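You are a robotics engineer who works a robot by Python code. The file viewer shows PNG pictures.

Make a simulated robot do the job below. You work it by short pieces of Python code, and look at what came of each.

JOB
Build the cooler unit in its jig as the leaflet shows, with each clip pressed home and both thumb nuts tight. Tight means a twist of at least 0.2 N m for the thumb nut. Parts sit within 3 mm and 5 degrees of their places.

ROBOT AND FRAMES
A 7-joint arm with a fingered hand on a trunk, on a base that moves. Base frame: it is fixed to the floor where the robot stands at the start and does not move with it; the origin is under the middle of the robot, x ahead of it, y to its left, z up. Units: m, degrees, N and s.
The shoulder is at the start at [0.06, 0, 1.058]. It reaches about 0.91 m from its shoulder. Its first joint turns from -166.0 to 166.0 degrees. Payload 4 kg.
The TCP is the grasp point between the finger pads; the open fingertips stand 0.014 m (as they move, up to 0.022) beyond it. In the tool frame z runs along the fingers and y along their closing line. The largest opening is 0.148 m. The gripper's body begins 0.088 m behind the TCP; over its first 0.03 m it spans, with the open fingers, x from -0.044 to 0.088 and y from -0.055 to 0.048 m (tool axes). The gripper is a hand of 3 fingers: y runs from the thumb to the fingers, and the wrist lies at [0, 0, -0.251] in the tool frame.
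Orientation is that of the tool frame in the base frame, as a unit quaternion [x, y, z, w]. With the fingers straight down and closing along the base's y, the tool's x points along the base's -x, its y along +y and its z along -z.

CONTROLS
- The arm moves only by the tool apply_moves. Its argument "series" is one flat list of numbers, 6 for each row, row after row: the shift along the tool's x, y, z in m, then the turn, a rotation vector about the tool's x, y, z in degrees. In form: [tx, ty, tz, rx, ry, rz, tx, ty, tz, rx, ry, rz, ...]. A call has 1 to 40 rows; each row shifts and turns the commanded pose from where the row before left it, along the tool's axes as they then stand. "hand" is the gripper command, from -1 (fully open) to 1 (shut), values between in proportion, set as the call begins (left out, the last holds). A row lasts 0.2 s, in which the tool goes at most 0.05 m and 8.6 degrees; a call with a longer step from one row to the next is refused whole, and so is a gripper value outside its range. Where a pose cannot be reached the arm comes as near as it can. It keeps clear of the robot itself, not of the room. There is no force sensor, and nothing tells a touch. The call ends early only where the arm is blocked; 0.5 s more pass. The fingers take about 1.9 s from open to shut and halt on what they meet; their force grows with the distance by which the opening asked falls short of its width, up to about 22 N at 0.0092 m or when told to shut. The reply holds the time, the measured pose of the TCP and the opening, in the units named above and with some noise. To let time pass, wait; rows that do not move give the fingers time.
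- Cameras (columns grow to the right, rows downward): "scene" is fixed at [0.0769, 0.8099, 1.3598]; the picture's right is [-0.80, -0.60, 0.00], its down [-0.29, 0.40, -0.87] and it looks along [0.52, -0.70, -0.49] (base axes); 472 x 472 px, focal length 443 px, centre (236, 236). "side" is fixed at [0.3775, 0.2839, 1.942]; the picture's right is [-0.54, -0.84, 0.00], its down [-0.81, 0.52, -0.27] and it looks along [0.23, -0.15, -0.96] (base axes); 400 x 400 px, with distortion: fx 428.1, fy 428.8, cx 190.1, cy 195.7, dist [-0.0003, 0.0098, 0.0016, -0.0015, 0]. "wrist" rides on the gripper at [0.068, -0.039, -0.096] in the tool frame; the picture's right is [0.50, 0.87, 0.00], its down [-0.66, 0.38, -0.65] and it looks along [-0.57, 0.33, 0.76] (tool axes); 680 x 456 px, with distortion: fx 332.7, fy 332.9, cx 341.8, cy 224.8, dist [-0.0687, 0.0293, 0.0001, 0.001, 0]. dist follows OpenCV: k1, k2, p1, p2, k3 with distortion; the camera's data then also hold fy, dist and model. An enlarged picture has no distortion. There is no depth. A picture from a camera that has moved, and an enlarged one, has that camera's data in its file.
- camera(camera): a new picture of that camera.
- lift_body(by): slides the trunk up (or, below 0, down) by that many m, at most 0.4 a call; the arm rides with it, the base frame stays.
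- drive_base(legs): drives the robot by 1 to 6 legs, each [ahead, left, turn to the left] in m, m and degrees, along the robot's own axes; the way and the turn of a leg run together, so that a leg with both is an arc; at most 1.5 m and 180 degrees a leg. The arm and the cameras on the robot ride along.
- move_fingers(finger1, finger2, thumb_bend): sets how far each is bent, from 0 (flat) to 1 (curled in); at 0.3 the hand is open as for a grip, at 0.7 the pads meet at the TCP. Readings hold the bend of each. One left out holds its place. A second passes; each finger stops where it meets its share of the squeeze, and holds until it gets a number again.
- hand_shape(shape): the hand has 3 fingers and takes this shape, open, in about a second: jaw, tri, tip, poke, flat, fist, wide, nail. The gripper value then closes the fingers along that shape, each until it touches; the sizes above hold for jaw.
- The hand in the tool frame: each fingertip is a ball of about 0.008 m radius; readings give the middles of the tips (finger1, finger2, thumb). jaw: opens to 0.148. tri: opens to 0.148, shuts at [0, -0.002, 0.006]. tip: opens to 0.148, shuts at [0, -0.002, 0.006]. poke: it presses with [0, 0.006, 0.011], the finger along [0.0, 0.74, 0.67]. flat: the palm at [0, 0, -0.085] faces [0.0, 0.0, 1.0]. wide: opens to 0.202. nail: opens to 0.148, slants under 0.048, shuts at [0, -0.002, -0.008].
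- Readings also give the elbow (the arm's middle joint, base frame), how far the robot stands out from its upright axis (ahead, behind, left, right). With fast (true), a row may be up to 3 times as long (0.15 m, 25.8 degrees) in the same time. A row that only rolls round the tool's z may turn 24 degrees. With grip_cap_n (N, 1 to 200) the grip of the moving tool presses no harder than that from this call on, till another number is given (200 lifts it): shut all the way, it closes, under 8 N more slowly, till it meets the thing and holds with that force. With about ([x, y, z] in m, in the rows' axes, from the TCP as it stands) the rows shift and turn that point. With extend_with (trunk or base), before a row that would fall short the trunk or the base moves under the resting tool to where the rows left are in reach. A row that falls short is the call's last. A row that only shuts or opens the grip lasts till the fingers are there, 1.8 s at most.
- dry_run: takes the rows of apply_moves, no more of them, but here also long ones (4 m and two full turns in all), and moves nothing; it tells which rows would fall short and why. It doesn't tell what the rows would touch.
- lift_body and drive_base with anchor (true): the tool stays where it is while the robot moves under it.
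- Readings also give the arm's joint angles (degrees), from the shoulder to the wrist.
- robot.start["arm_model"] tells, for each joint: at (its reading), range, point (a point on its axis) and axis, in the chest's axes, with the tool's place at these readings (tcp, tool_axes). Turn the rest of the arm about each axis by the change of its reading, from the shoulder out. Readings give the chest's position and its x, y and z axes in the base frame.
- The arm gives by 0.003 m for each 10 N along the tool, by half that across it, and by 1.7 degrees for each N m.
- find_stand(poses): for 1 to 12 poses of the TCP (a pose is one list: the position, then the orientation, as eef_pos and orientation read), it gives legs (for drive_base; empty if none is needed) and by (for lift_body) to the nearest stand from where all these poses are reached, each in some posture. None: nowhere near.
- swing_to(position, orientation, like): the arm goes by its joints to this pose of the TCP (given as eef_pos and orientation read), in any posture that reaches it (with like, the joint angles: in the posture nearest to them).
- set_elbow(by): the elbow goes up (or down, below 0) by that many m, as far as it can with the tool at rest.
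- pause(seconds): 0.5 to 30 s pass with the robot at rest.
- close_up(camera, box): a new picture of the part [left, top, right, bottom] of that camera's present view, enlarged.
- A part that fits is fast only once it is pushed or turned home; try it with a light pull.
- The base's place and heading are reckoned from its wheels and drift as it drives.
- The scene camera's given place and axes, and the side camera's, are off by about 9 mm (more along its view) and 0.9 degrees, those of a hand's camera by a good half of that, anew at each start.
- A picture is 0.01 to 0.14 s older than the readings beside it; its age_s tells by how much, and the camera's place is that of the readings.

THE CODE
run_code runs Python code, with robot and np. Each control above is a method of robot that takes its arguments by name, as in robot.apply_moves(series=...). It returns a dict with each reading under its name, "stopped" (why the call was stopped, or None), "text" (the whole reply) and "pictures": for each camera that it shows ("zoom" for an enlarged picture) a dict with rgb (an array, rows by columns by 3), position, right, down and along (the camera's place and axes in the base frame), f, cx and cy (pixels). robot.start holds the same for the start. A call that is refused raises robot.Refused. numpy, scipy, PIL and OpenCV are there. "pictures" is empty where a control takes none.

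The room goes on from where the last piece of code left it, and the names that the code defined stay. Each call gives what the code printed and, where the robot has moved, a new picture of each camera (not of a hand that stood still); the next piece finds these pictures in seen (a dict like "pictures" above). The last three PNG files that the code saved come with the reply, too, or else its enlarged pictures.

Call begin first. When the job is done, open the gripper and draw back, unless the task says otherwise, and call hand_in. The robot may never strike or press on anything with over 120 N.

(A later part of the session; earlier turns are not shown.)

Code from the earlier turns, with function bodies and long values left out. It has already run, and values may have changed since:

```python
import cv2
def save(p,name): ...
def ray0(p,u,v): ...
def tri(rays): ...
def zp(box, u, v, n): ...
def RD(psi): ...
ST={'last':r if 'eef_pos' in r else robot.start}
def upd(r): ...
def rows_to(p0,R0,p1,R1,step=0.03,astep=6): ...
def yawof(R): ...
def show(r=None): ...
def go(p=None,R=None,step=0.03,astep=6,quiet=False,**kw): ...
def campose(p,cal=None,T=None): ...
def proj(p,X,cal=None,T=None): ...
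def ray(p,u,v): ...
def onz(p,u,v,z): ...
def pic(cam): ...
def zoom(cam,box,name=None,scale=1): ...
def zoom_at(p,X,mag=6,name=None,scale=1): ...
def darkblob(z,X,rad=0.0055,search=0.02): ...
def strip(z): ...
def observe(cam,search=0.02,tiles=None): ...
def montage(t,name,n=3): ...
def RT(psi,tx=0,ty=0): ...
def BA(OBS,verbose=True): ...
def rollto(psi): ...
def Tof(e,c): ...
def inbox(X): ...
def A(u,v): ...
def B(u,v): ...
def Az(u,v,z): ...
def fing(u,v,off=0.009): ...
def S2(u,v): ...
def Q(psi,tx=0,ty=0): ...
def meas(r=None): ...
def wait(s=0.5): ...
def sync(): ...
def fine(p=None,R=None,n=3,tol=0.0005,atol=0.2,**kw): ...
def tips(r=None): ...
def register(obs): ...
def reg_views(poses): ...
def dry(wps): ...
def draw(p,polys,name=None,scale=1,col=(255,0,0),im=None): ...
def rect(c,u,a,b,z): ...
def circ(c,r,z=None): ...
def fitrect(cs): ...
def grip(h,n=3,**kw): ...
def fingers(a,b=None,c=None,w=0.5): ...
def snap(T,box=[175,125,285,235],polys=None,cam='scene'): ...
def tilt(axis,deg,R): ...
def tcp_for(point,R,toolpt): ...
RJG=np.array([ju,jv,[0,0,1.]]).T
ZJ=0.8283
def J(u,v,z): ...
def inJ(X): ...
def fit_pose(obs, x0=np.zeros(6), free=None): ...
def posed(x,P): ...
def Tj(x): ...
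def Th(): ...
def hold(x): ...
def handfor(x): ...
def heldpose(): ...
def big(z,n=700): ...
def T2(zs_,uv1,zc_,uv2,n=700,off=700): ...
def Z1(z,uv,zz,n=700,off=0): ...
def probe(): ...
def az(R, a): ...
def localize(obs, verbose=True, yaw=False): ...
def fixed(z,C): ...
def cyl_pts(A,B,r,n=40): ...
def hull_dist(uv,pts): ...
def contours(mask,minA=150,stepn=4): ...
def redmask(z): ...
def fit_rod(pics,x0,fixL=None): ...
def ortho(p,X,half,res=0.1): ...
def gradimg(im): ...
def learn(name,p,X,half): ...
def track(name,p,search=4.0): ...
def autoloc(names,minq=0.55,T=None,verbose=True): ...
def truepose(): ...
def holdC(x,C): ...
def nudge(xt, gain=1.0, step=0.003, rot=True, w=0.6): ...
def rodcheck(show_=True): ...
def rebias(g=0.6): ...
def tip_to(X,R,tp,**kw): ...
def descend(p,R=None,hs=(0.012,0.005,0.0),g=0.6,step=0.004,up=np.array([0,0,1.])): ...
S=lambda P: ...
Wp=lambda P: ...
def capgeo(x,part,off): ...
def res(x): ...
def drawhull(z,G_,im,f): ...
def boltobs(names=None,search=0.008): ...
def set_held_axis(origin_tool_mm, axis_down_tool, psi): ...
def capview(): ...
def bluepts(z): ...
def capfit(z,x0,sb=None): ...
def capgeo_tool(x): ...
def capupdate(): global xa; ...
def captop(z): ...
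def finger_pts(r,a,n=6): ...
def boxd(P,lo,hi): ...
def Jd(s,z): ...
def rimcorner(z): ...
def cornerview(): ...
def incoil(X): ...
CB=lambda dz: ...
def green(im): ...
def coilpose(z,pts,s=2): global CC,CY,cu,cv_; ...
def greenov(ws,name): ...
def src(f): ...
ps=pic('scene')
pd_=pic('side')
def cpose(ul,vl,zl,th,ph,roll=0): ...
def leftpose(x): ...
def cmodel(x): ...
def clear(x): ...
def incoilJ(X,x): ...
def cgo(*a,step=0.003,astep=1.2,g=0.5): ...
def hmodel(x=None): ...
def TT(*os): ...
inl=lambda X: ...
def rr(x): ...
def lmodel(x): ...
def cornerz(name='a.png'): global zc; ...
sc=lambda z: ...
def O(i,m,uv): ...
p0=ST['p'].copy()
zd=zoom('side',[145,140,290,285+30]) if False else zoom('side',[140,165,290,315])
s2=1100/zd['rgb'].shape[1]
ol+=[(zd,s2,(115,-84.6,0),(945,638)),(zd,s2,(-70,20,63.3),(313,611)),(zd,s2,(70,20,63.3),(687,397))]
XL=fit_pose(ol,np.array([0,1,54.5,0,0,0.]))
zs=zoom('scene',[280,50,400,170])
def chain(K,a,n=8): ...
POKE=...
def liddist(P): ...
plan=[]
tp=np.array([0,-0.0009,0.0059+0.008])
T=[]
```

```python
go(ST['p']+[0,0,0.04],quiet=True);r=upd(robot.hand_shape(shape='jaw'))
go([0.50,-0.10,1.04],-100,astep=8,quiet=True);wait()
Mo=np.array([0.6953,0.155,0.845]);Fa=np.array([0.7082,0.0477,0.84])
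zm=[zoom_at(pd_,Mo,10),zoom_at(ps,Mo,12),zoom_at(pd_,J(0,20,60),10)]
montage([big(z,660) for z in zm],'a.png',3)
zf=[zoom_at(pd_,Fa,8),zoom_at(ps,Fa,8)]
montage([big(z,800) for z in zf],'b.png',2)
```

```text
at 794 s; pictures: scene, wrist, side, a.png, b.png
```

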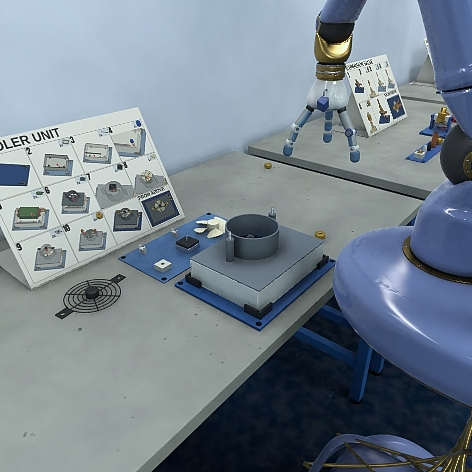

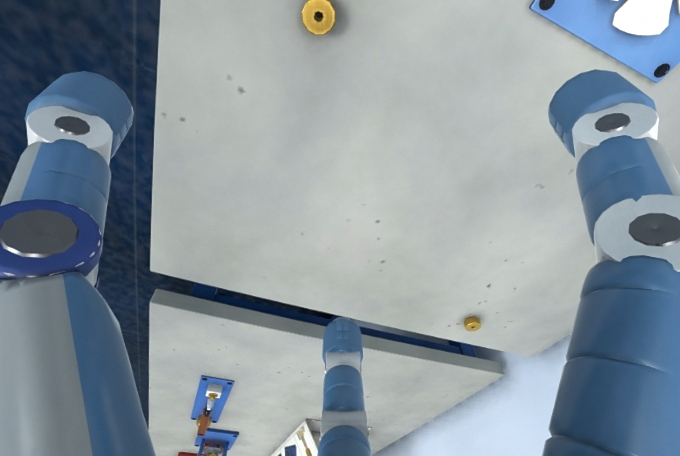

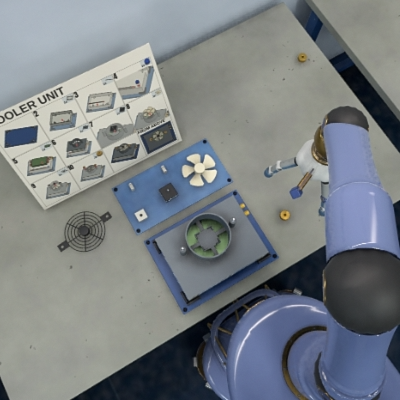

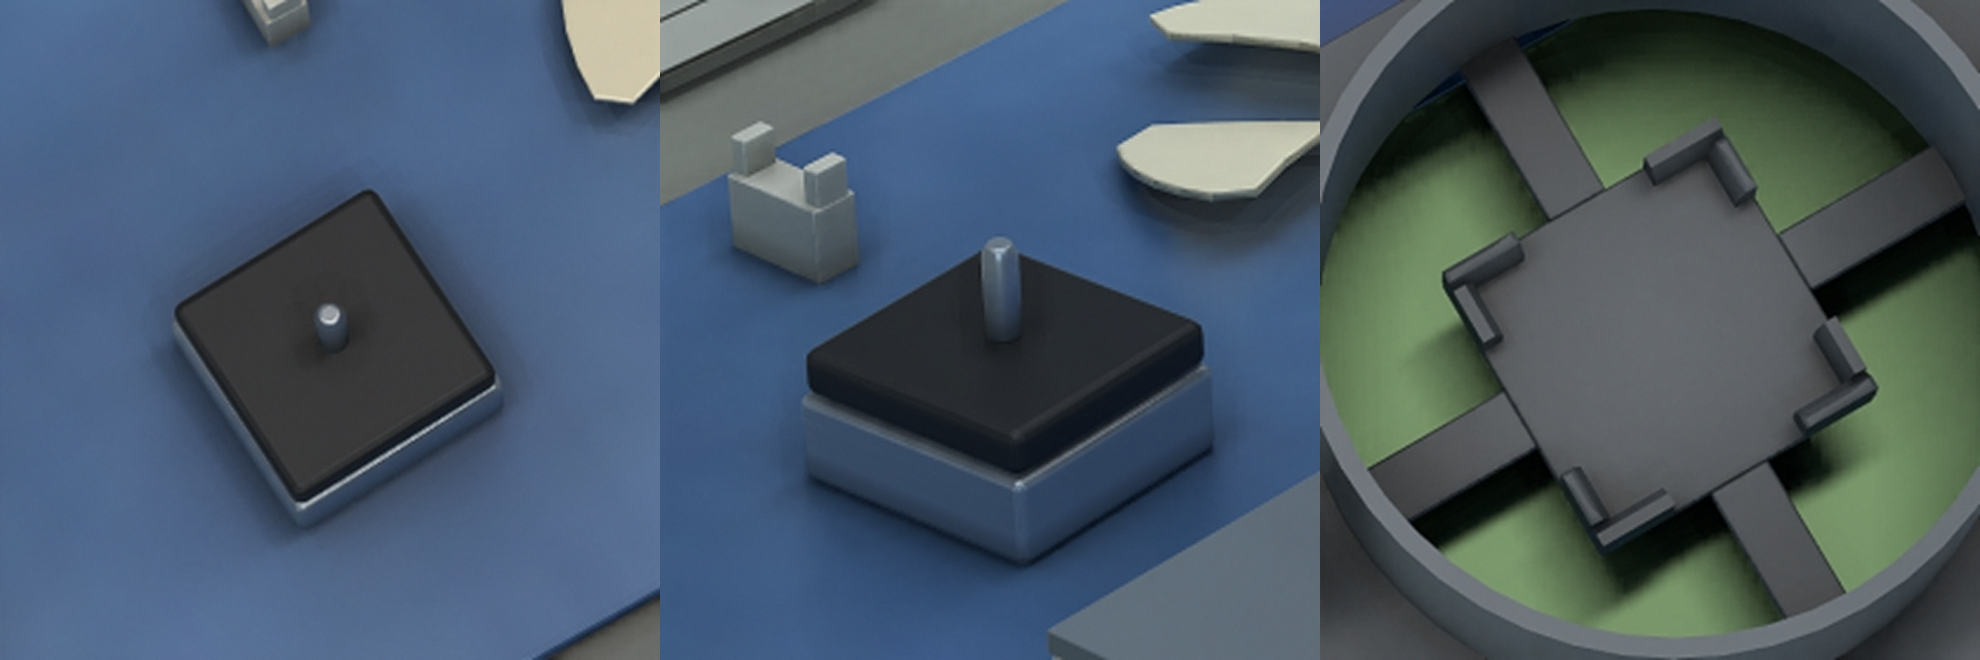

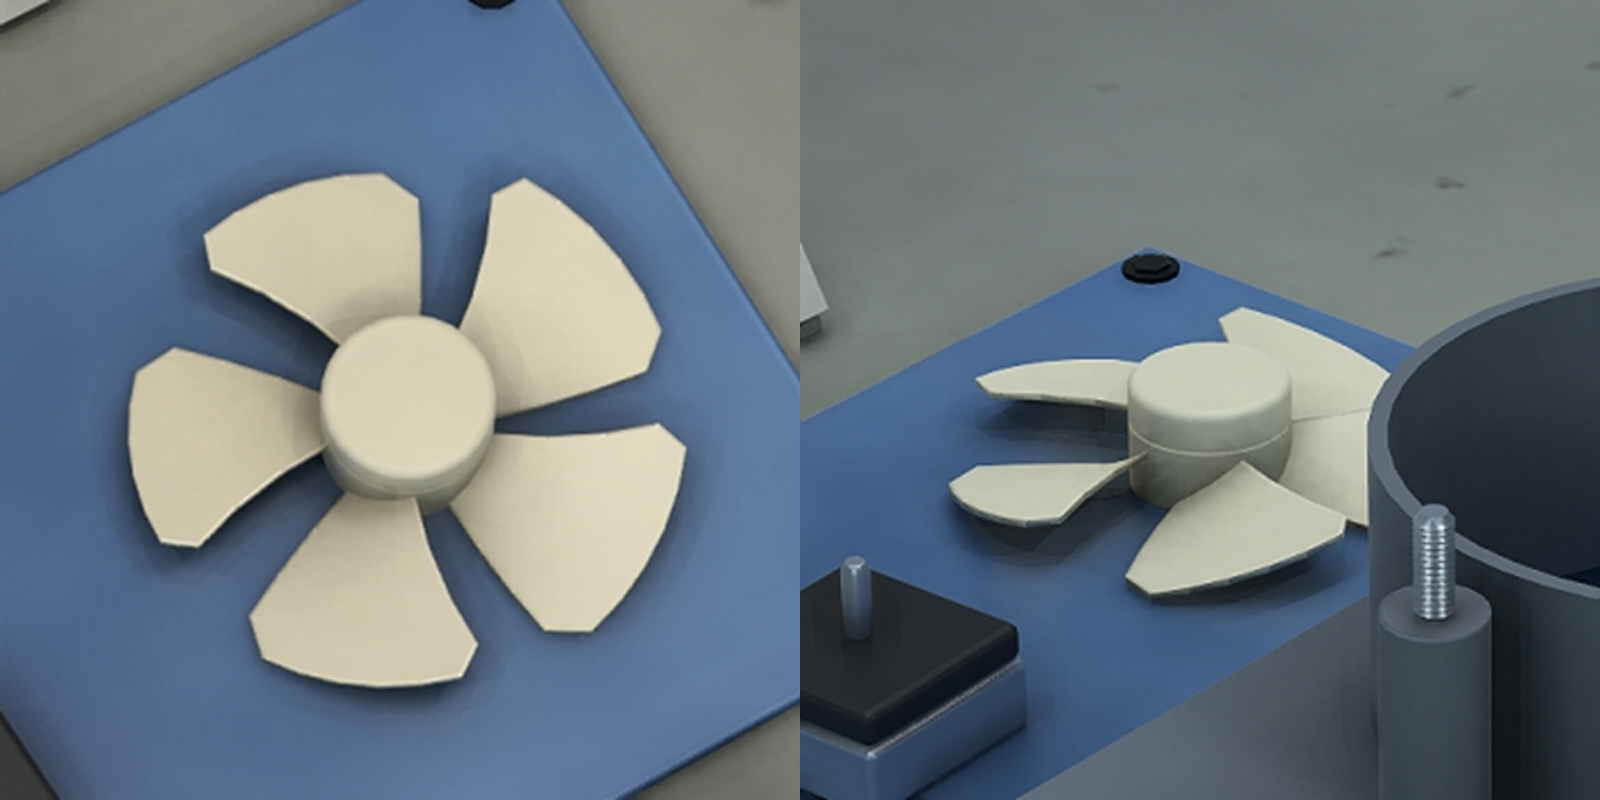

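```python
a0=660/zm[0]['rgb'].shape[1];a1=660/zm[1]['rgb'].shape[1]
St,e=TT((zm[0],a0,(329,314)),(zm[1],a1,(339,243)));print('shaft top',St,e)
for n,(p_,q_) in dict(FL=((174,313),(146,354)),NL=((301,503),(357,440)),NR=((497,374),(544,324))).items(): print(n,TT((zm[0],a0,p_),(zm[1],a1,q_)))
print('bottom NL',TT((zm[0],a0,(305,529)),(zm[1],a1,(363,568))))
cs=[onz(zm[0],u/a0,v/a0,0.8445) for u,v in [(301,504),(498,375),(371,187),(172,313)]]
MC,mu,mv,my=fitrect(cs);print(MC,my)
cs=[onz(zm[2],(u-1320)/a0,v/a0,ZJ+0.063) for u,v in [(1600,550),(1879,385),(1718,119),(1441,275)]]
c_,u_,v_,y_=fitrect(cs);print(inJ(c_),y_)
for n,uv in dict(a=(1463,290),b=(1707,158),c=(1838,374),d=(1608,506)).items(): print(n,inJ(onz(zm[2],(uv[0]-1320)/a0,uv[1]/a0,ZJ+0.0551)))
b0=800/zf[0]['rgb'].shape[1];b1=800/zf[1]['rgb'].shape[1]
Ft,e=TT((zf[0],b0,(408,398)),(zf[1],b1,(409,379)));print('fan top',Ft,e,np.linalg.norm(onz(zf[0],320/b0,400/b0,Ft[2])-onz(zf[0],496/b0,400/b0,Ft[2])))
print('fan R',[np.linalg.norm((onz(zf[0],u/b0,v/b0,0.833)-Ft)[:2]) for u,v in [(128,430),(385,688),(680,490),(590,235),(300,184)]])
go([0.62,0.05,1.03],-92,astep=8,quiet=True);go([St[0],St[1],0.93],-92,hand=0.5);wait(1.0)
pw=pic('wrist');draw(pw,[rect(MC,mu,0.037,0.037,0.8445),St],'a.png',scale=2)
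```

```text
shaft top [0.6955 0.155  0.8585] [0.01, 0.01]
FL (array([0.7133, 0.1746, 0.8442]), [0.1, 0.1])
NL (array([0.6752, 0.1741, 0.8441]), [0.48, 0.48])
NR (array([0.6766, 0.1357, 0.8437]), [0.16, 0.16])
bottom NL (array([0.6763, 0.1737, 0.8238]), [0.19, 0.19])
size 0.03847716292229167 0.038544955370758444
[0.6946 0.1552 0.8445] 1.5553872761227967
size 0.04862012147181332 0.04744697241267437
[-0.7 20.7 63. ] -2.285367625419458
a [-22.3  42.3  55.1]
b [20.2 41.3 55.1]
c [20.3  2.8 55.1]
d [-20.    2.9  55.1]
fan top [0.7073 0.0482 0.845 ] [0.11, 0.11] 0.02994610088149877
fan R [np.float64(0.04781560793591158), np.float64(0.04813931684145689), np.float64(0.048469311832082716), np.float64(0.04697507483867041), np.float64(0.04746887043909805)]
t 797.7 pos [0.6995 0.1538 0.9287] yaw -91.9 err mm [ 4.1 -1.2 -1.3] deg [-0.1  0.4  0.1] w 0.0589 q [-25.7, 50.3, -32.3, 82.7, 29.7, 56.1, -11.7]
at 799 s; pictures: scene, wrist, side, a.png
```

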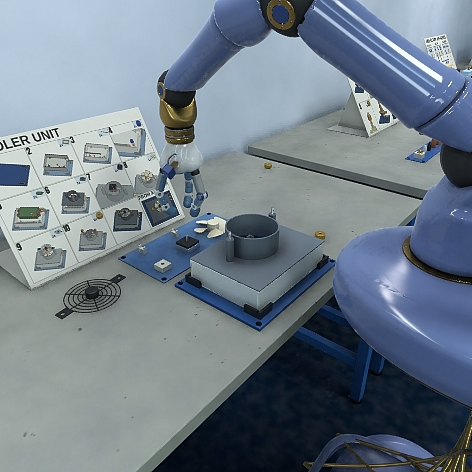

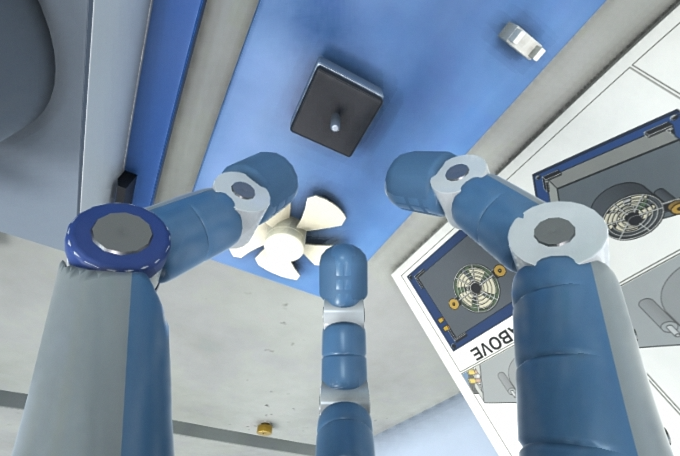

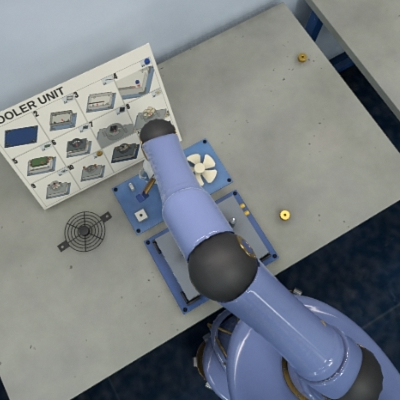

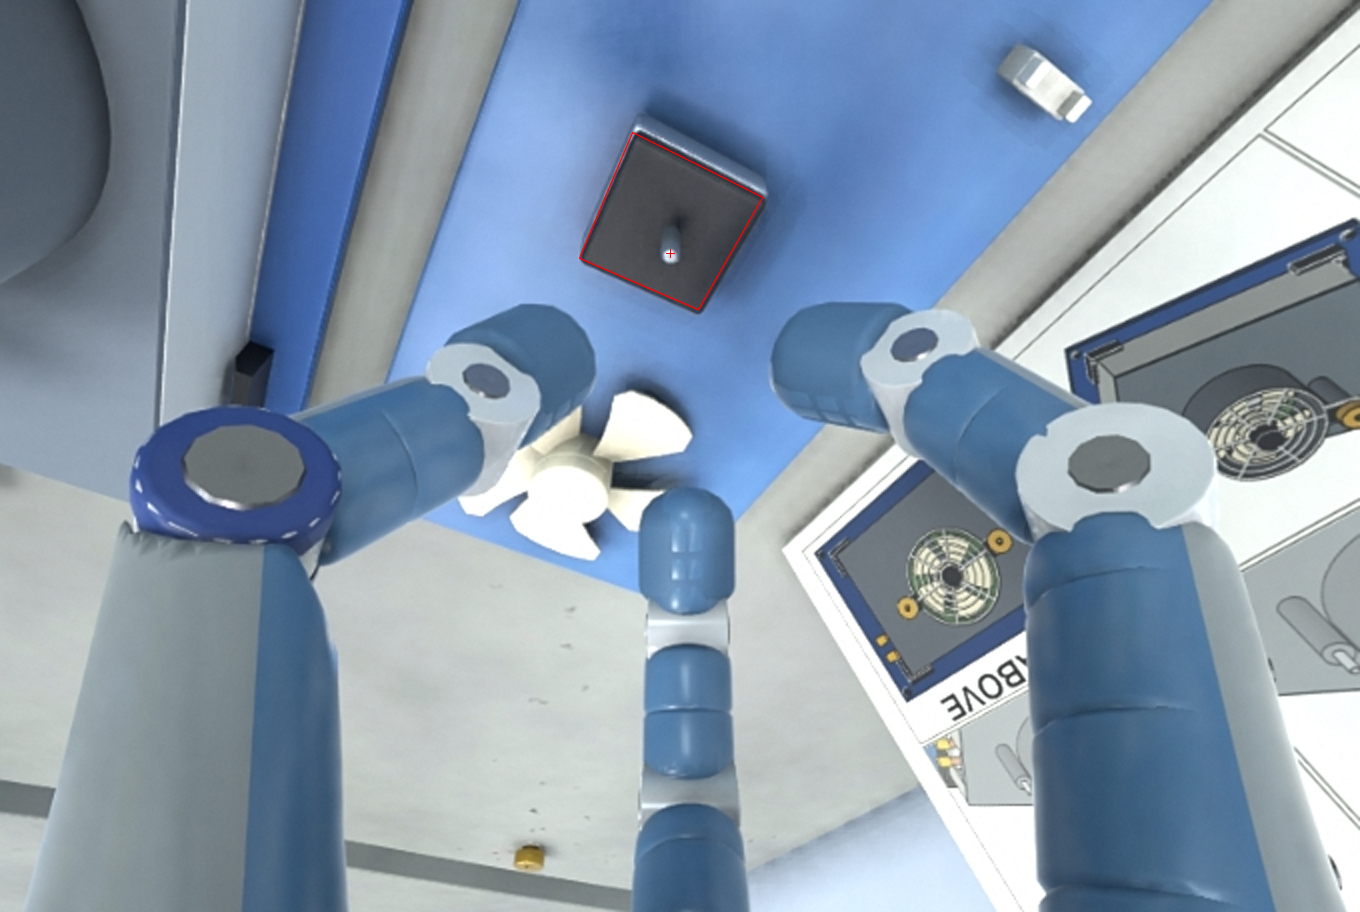

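```python
MC=np.array([0.6951,0.1551,0.8243])
def mmodel(x):
    sq=lambda a,z:posed(x,[(-a,-a,z),(a,-a,z),(a,a,z),(-a,a,z),(-a,-a,z)])
    return [sq(19,20.3),sq(20,0),posed(x,[(0,0,20.3),(0,0,34.2)])]
xm=np.r_[inJ(MC),0,0,1.55+2.24]
pg=np.r_[MC[:2],0.8587]
grip(0.7,2)
descend(pg,RD(-90),hs=(0.03,0.012,0.004,0.0),g=0.7,step=0.008)
print([(np.round((t-MC)*1000,1)).tolist() for t in tips()])
T=[];snap(T,[160,210,220,270],mmodel(xm)[:1]);pw=pic('wrist');draw(pw,mmodel(xm),'b.png',scale=2)
montage(T,'a.png',1)
```

```text
w 0.0213 tips [[16.8, 9.3, 6.3], [-15.6, 9.2, 6.5], [0.6, -18.3, 5.4]]
t 806.4 pos [0.6946 0.155  0.8583] yaw -90.3 err mm [-0.5 -0.1 -0.4] deg [ 0.  -0.3 -0.3] w 0.0215 q [-23.7, 55.8, -28.1, 84.9, 32.0, 47.2, -15.2]
[[8.9, 16.6, 27.8], [8.1, -17.8, 28.6], [-18.8, 0.6, 28.5]]
at 806 s; pictures: scene, wrist, side, b.png, a.png
```

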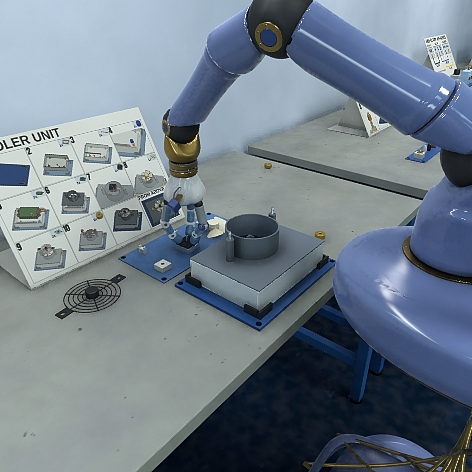

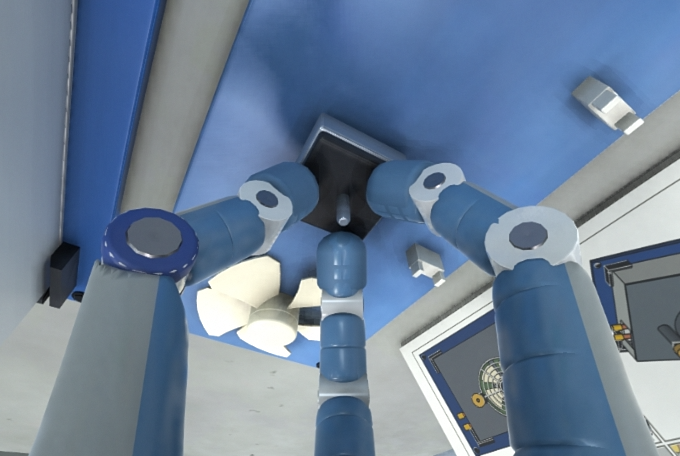

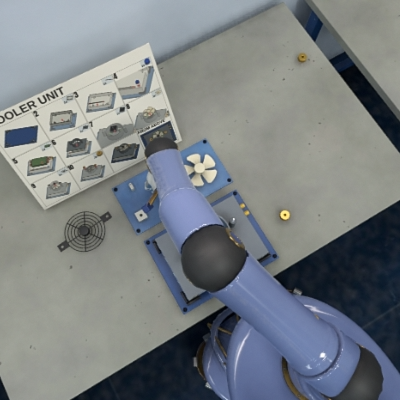

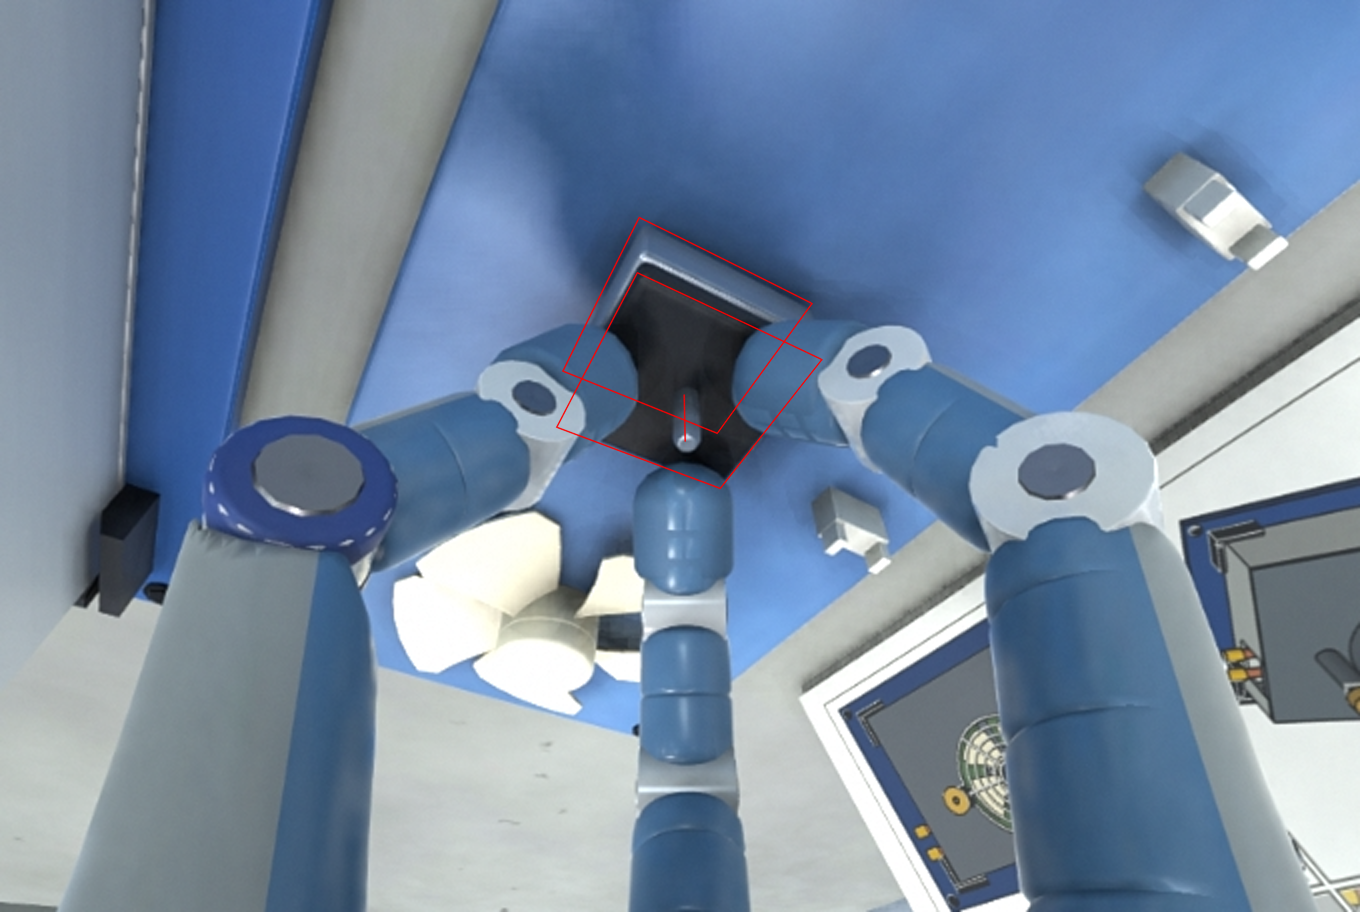

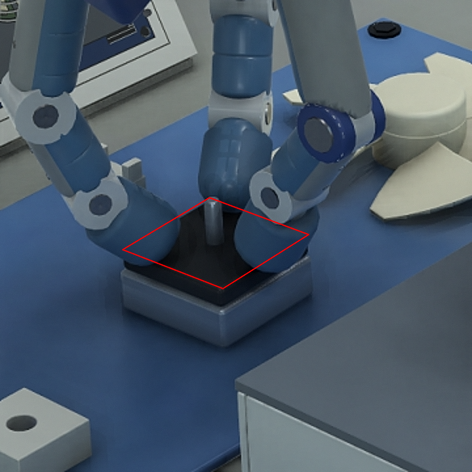

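```python
T=[];bx=[160,205,220,265]
grip(1,3,grip_cap_n=6);snap(T,bx,mmodel(xm)[:1])
grip(1,3,grip_cap_n=200);snap(T,bx,mmodel(xm)[:1]);hold(xm)
go(ST['p']+[0,0,0.008],step=0.002);wait();snap(T,bx,mmodel(heldpose())[:1]);print((np.array(ST['last']['fingertips'])*1000).round(1).tolist())
montage(T,'a.png',3);pw=pic('wrist');draw(pw,mmodel(heldpose()),'b.png',scale=2)
```

```text
w 0.0082 tips [[4.8, 2.5, 4.5], [-4.0, 0.3, 3.2], [-0.4, -14.6, 4.7]]
w 0.0083 tips [[3.8, 1.9, 3.7], [-3.0, 0.4, 2.7], [-0.6, -13.3, 3.6]]
t 812.1 pos [0.6957 0.156  0.8679] yaw -90.3 err mm [0.6 0.9 1.2] deg [ 0.  -0.3 -0.3] w 0.0082 q [-24.0, 54.8, -28.4, 85.1, 31.5, 48.0, -14.8]
[[3.8, 1.9, 3.7], [-2.0, 0.1, 2.8], [-0.2, -11.5, 4.1]]
at 813 s; pictures: scene, wrist, side, a.png, b.png
```

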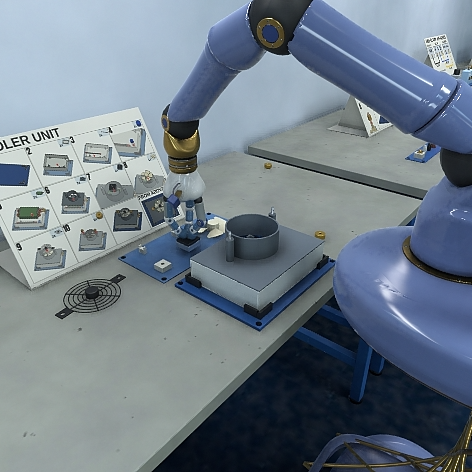

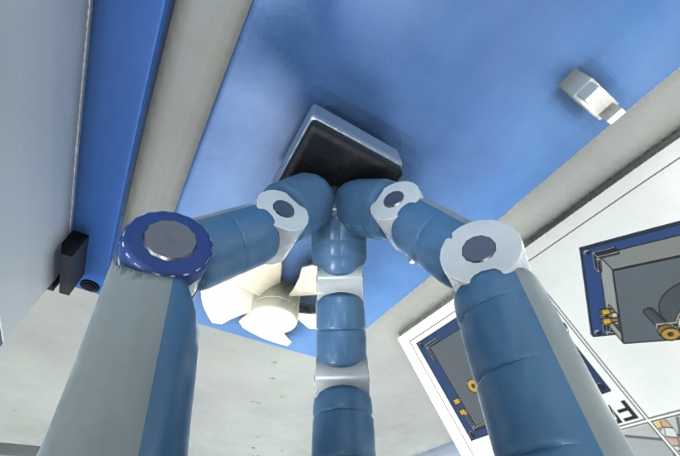

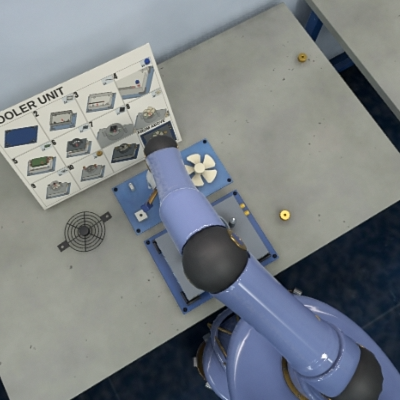

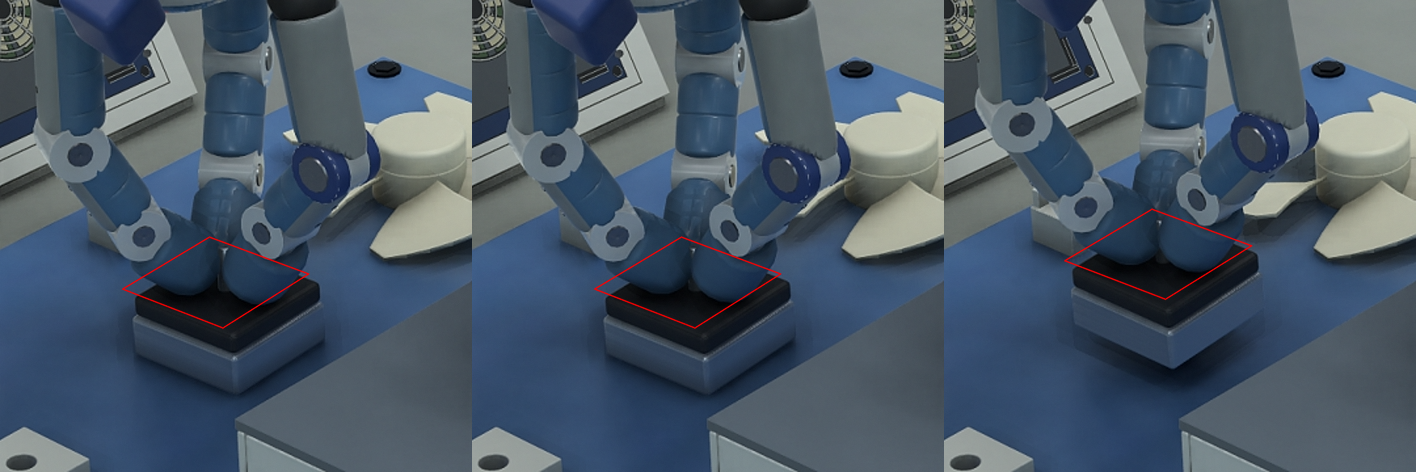

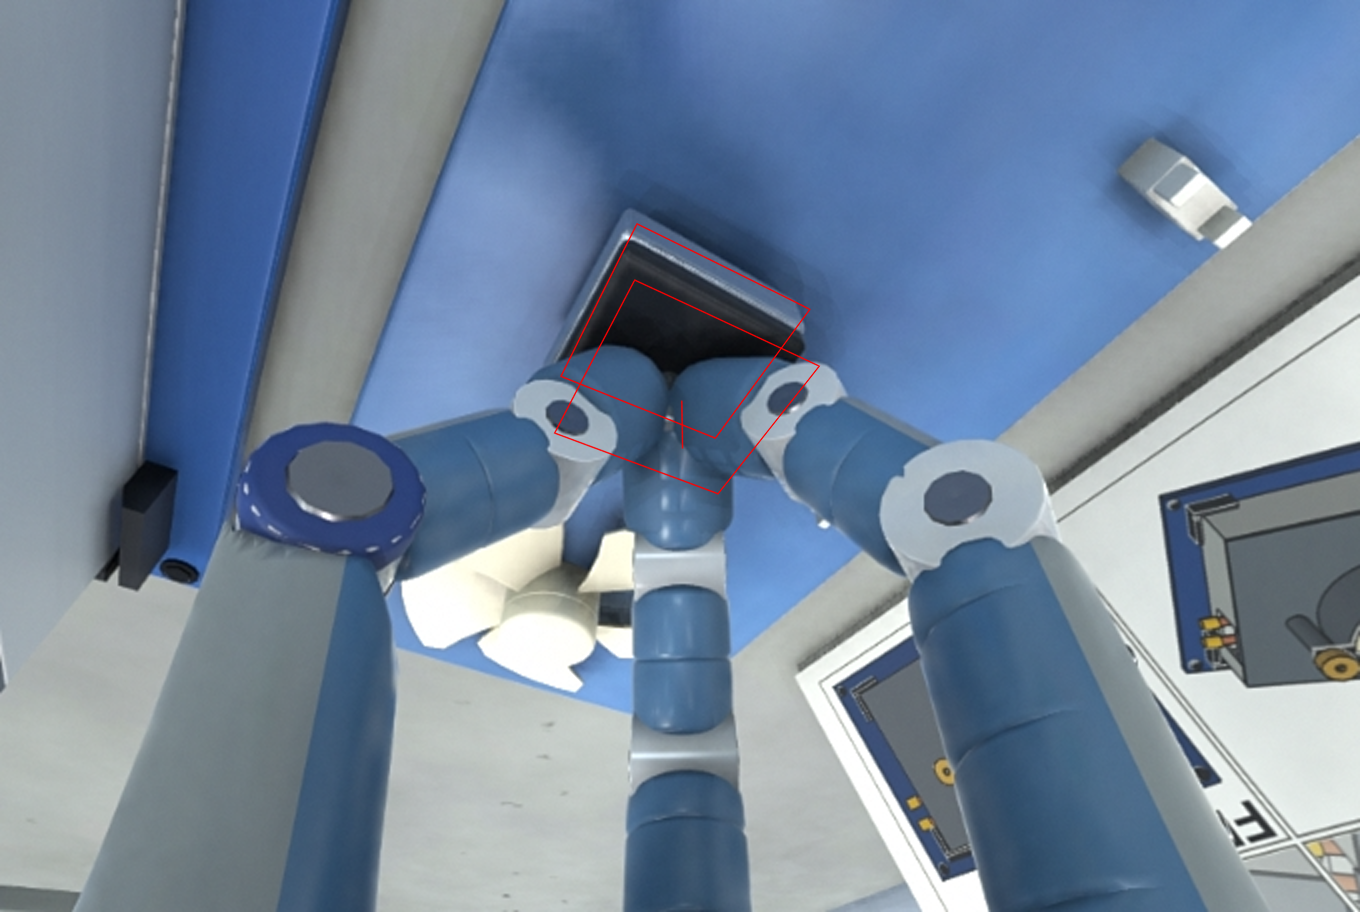

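```python
T=[]
go(ST['p']+[0,0,-0.008],step=0.002);wait()
grip(0.72,3);go(ST['p']+[0,0,0.006],step=0.003,quiet=True);wait();snap(T,bx,[])
zz=zoom('wrist',[283,110,403,230]);pw=pic('wrist')
save(big(zz,900),'b.png');zs=zoom('scene',[168,222,208,262]);save(big(zs,900),'a.png');show()
```

```text
t 813.8 pos [0.6962 0.1559 0.8602] yaw -90.3 err mm [1.1 0.8 1.5] deg [ 0.  -0.3 -0.3] w 0.0 q [-24.4, 56.0, -29.3, 84.7, 33.1, 47.9, -15.7]
w 0.0204 tips [[16.6, 10.4, 6.0], [-15.1, 8.8, 6.1], [-0.7, -17.8, 6.7]]
t 817.6 pos [0.6948 0.1556 0.8657] yaw -90.3 err mm [-0.3  0.5  1. ] deg [ 0.  -0.3 -0.3] w 0.0204 q [-24.7, 55.2, -29.5, 85.1, 32.8, 48.2, -15.6]
at 818 s; pictures: scene, wrist, side, b.png, a.png
```

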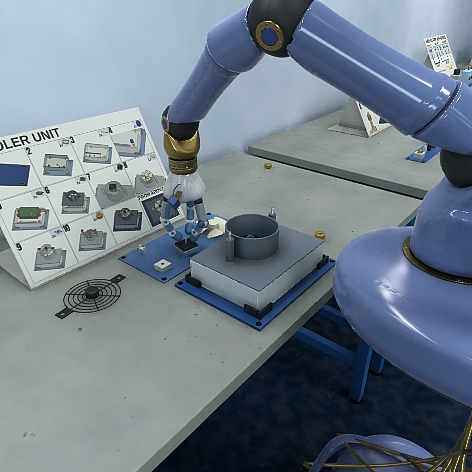

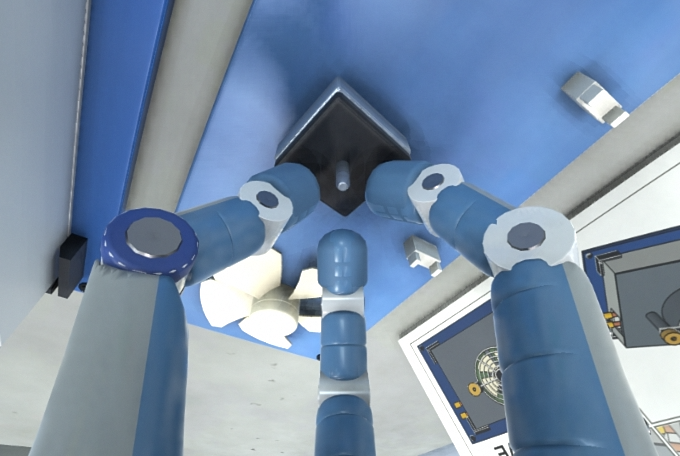

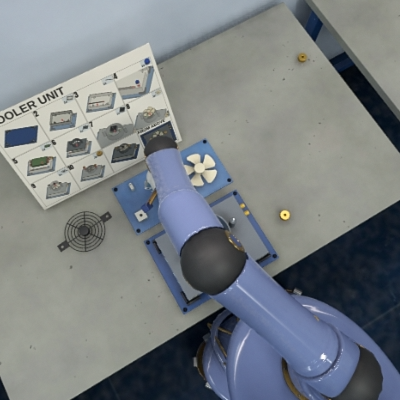

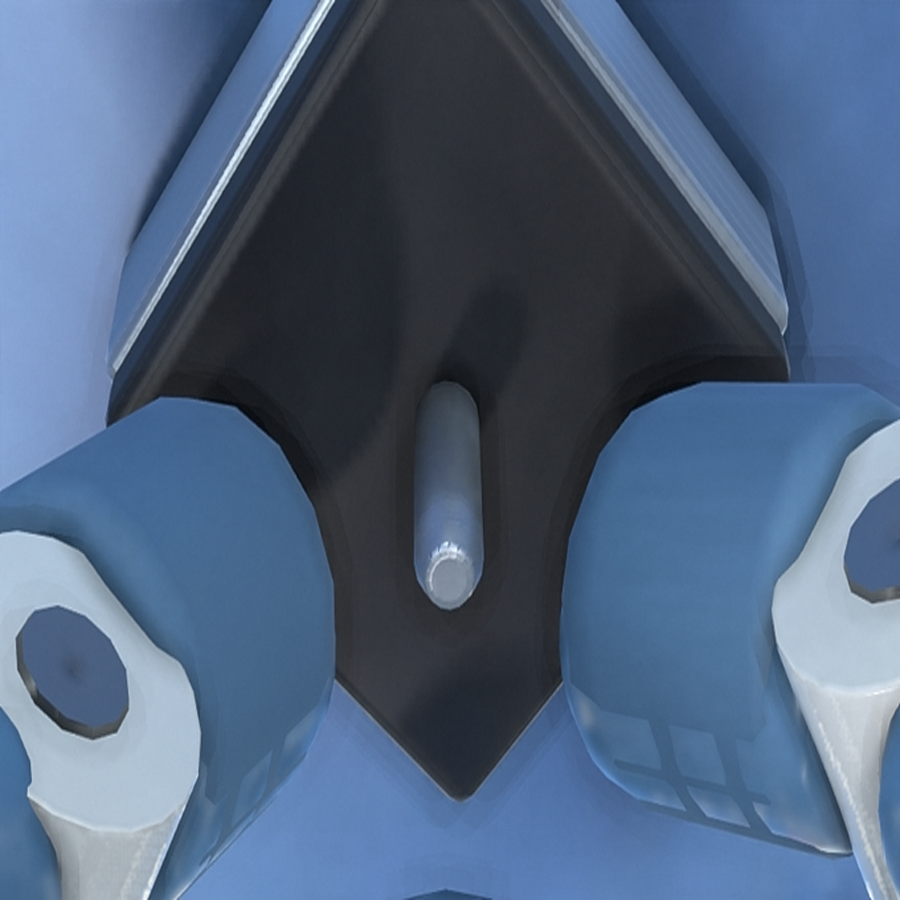

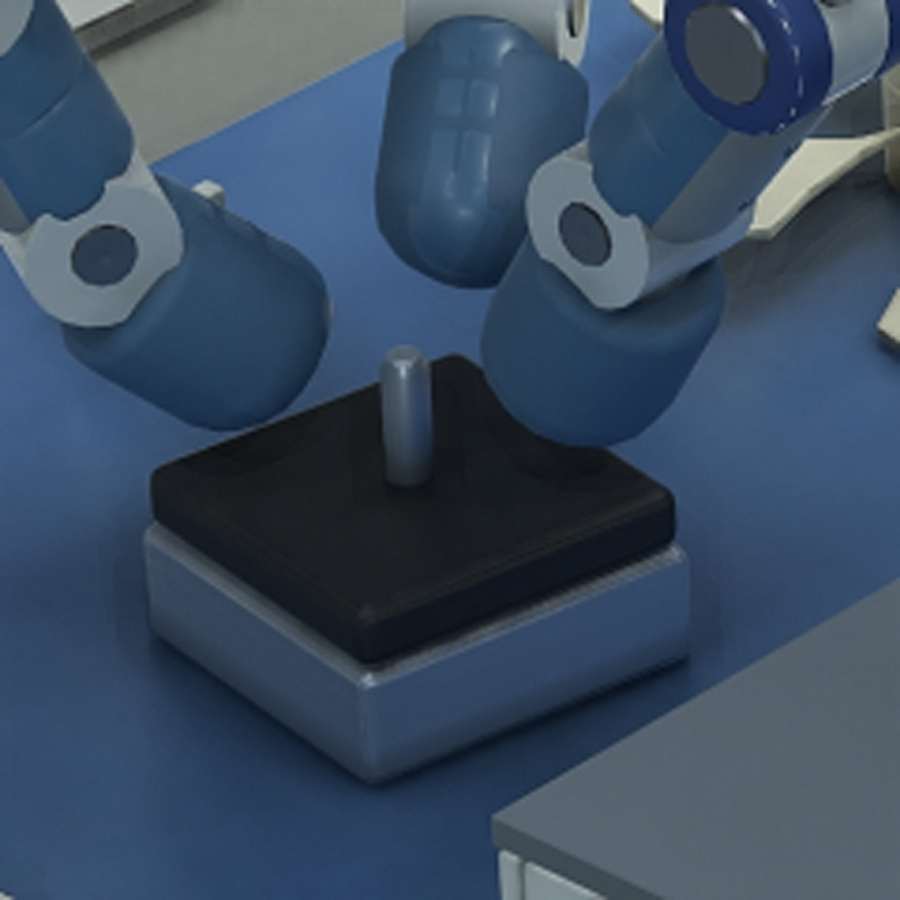

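```python
c0=900/zz['rgb'].shape[1];c1=900/zs['rgb'].shape[1];print(zz['rgb'].shape)
zz2=dict(zz);
def uvz(z,uv,n=900): return (uv[0]*z['rgb'].shape[1]/n,uv[1]*z['rgb'].shape[0]/n)
obs=[(zz,1,(0,0,34.2),uvz(zz,(449,578))),(zs,c1,(0,0,34.2),(405,353)),(zs,c1,(0,0,20.4),(409,478)),(zz,1,(19,-19,20.3),uvz(zz,(460,803))),
(zs,c1,(-19.7,-19.7,0),(374,786)),(zs,c1,(19.7,-19.7,0),(692,657)),(zs,c1,(-19.7,19.7,0),(148,632)),(zs,c1,(-19,-19,20.3),(370,615)),(zs,c1,(19,19,20.3),(455,352))]
obs[3]=(zz,1,(19,19,20.3),uvz(zz,(460,803)))
xm=fit_pose(obs,xm+[0,0,0,0,0,-17],free=[0,1,2,5]);MC=J(*xm[:3]);print(MC,meas()[0])
draw(pw,mmodel(xm),'b.png',scale=2)
```

```text
(455, 680, 3)
pose [-30.77 182.83  -4.12   0.     0.   -10.02] res [ 0.  -0.4 -0.1  0.1  0.3 -0.4  0.4  0.4  0.   0.7  0.3  0.2  0.3  0.5 -0.5 -0.3  0.1 -0.8]
[0.6901 0.1644 0.8242] [0.6948 0.1556 0.8657]
at 818 s; pictures: b.png
```

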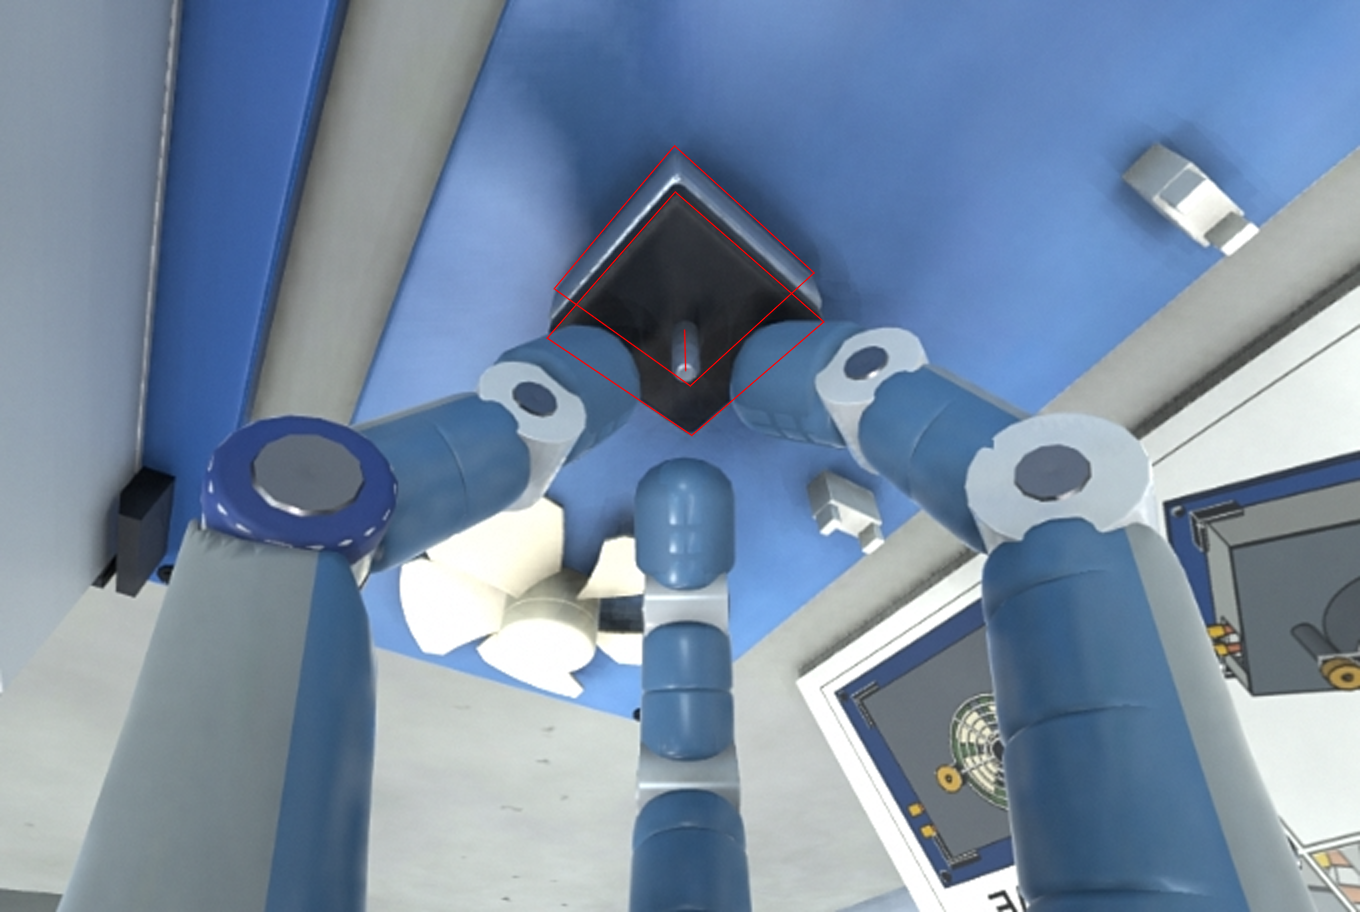

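```python
pg=np.r_[MC[:2],0.8592]
go(pg+[0,0,0.018],RD(-90),step=0.004,quiet=True)
grip(0.84,2)
descend(pg,RD(-90),hs=(0.012,0.005,0.0),g=0.6,step=0.003)
def shaft_tool(z,uv,n=900,zt=None):
    o,d=ray(z,*uvz(z,uv,n));return o,d
print([(np.round((t-MC)*1000,1)).tolist() for t in tips()])
zz=zoom('wrist',[253,140,433,260]);p_,R_=meas()
draw(zz,[np.array([p_+R_@[0,0,0.0],p_+R_@[0,0,0.014]])],'b.png',scale=1.5)
zs=zoom('scene',[166,222,206,262]);save(big(zs,700),'a.png')
```

```text
w 0.0108 tips [[11.8, 6.8, 5.8], [-12.4, 5.9, 5.9], [-0.4, -14.1, 6.1]]
t 825.2 pos [0.6902 0.1622 0.859 ] yaw -89.7 err mm [ 0.1 -2.2 -0.2] deg [ 0.1 -0.2  0.3] w 0.0108 q [-25.2, 55.3, -28.8, 86.0, 32.6, 47.1, -15.4]
[[6.8, 9.7, 29.1], [6.1, -14.5, 28.9], [-14.0, -2.7, 28.7]]
at 825 s; pictures: scene, wrist, side, b.png, a.png
```

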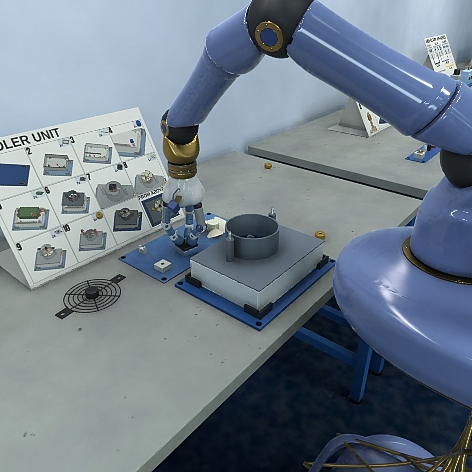

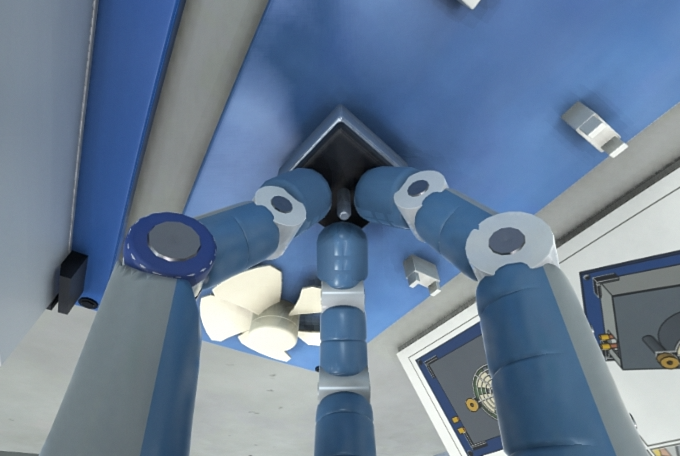

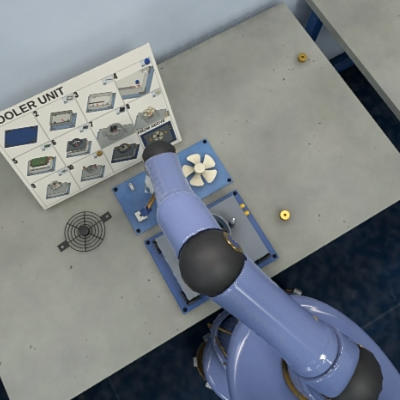

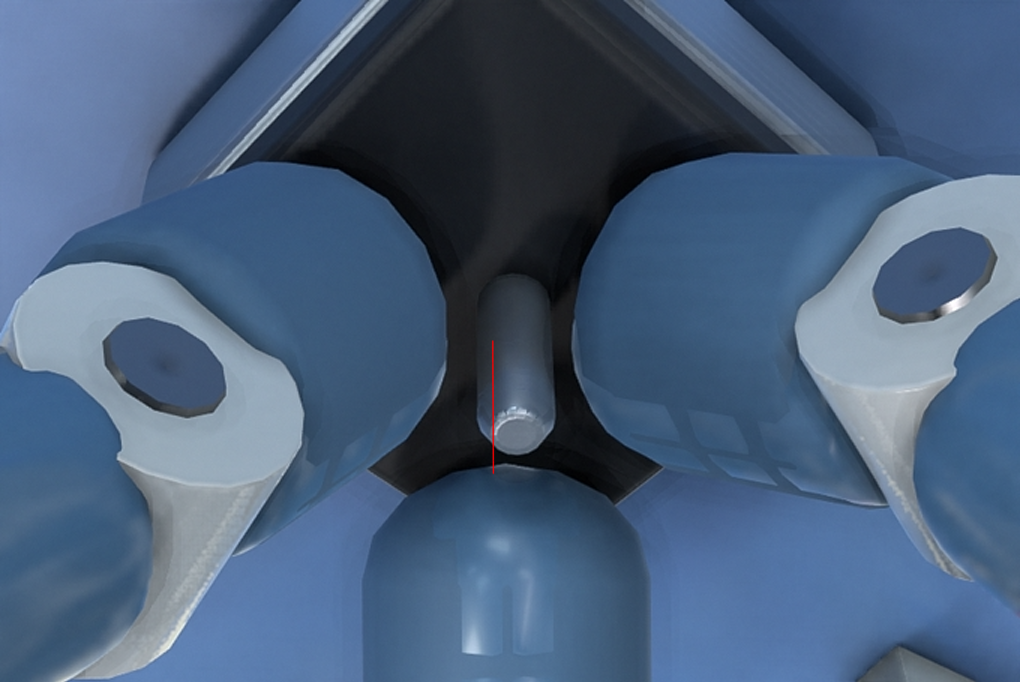

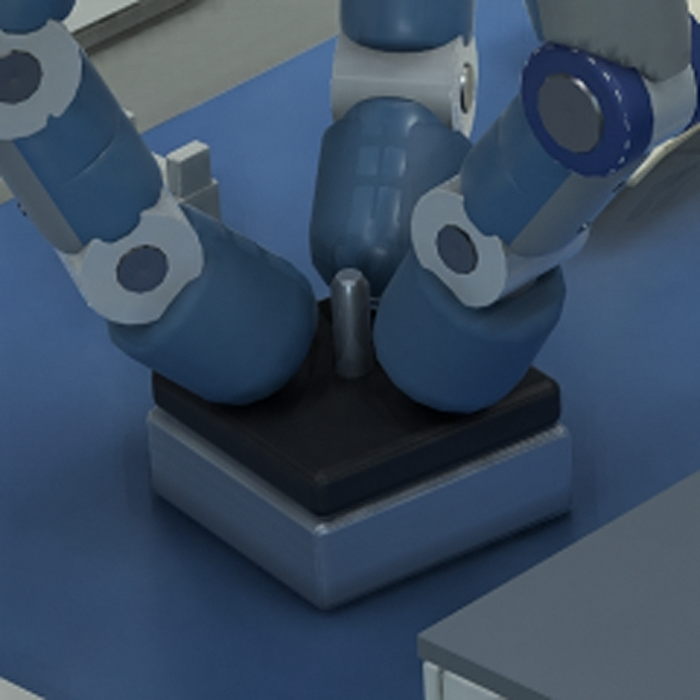

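```python
T=[];bx=[166,215,212,261]
go(ST['p']+[0,0.001,0],quiet=True);wait()
grip(0.97,3,grip_cap_n=10);snap(T,bx,[])
go(ST['p']+[0,0,0.005],step=0.002);wait();snap(T,bx,[]);print((np.array(ST['last']['fingertips'])*1000).round(1).tolist())
wait(2);snap(T,bx,[]);print((np.array(ST['last']['fingertips'])*1000).round(1).tolist())
montage(T,'a.png',3);zz=zoom('wrist',[253,90,433,240]);save(cv2.resize(zz['rgb'],None,fx=1.5,fy=1.5),'b.png')
```

```text
w 0.0008 tips [[6.4, 4.8, 6.1], [-5.7, 4.3, 5.0], [-0.3, -9.1, 6.3]]
t 828.9 pos [0.6907 0.164  0.8639] yaw -89.7 err mm [ 0.6 -1.4 -0.3] deg [ 0.1 -0.2  0.3] w 0.0007 q [-25.5, 54.7, -29.0, 86.1, 32.3, 47.5, -15.1]
[[6.4, 4.8, 6.1], [-5.7, 4.3, 5.0], [-0.3, -9.1, 6.3]]
[[6.8, 4.5, 6.1], [-7.0, 4.1, 5.1], [-0.3, -9.1, 6.3]]
at 831 s; pictures: scene, wrist, side, a.png, b.png
```

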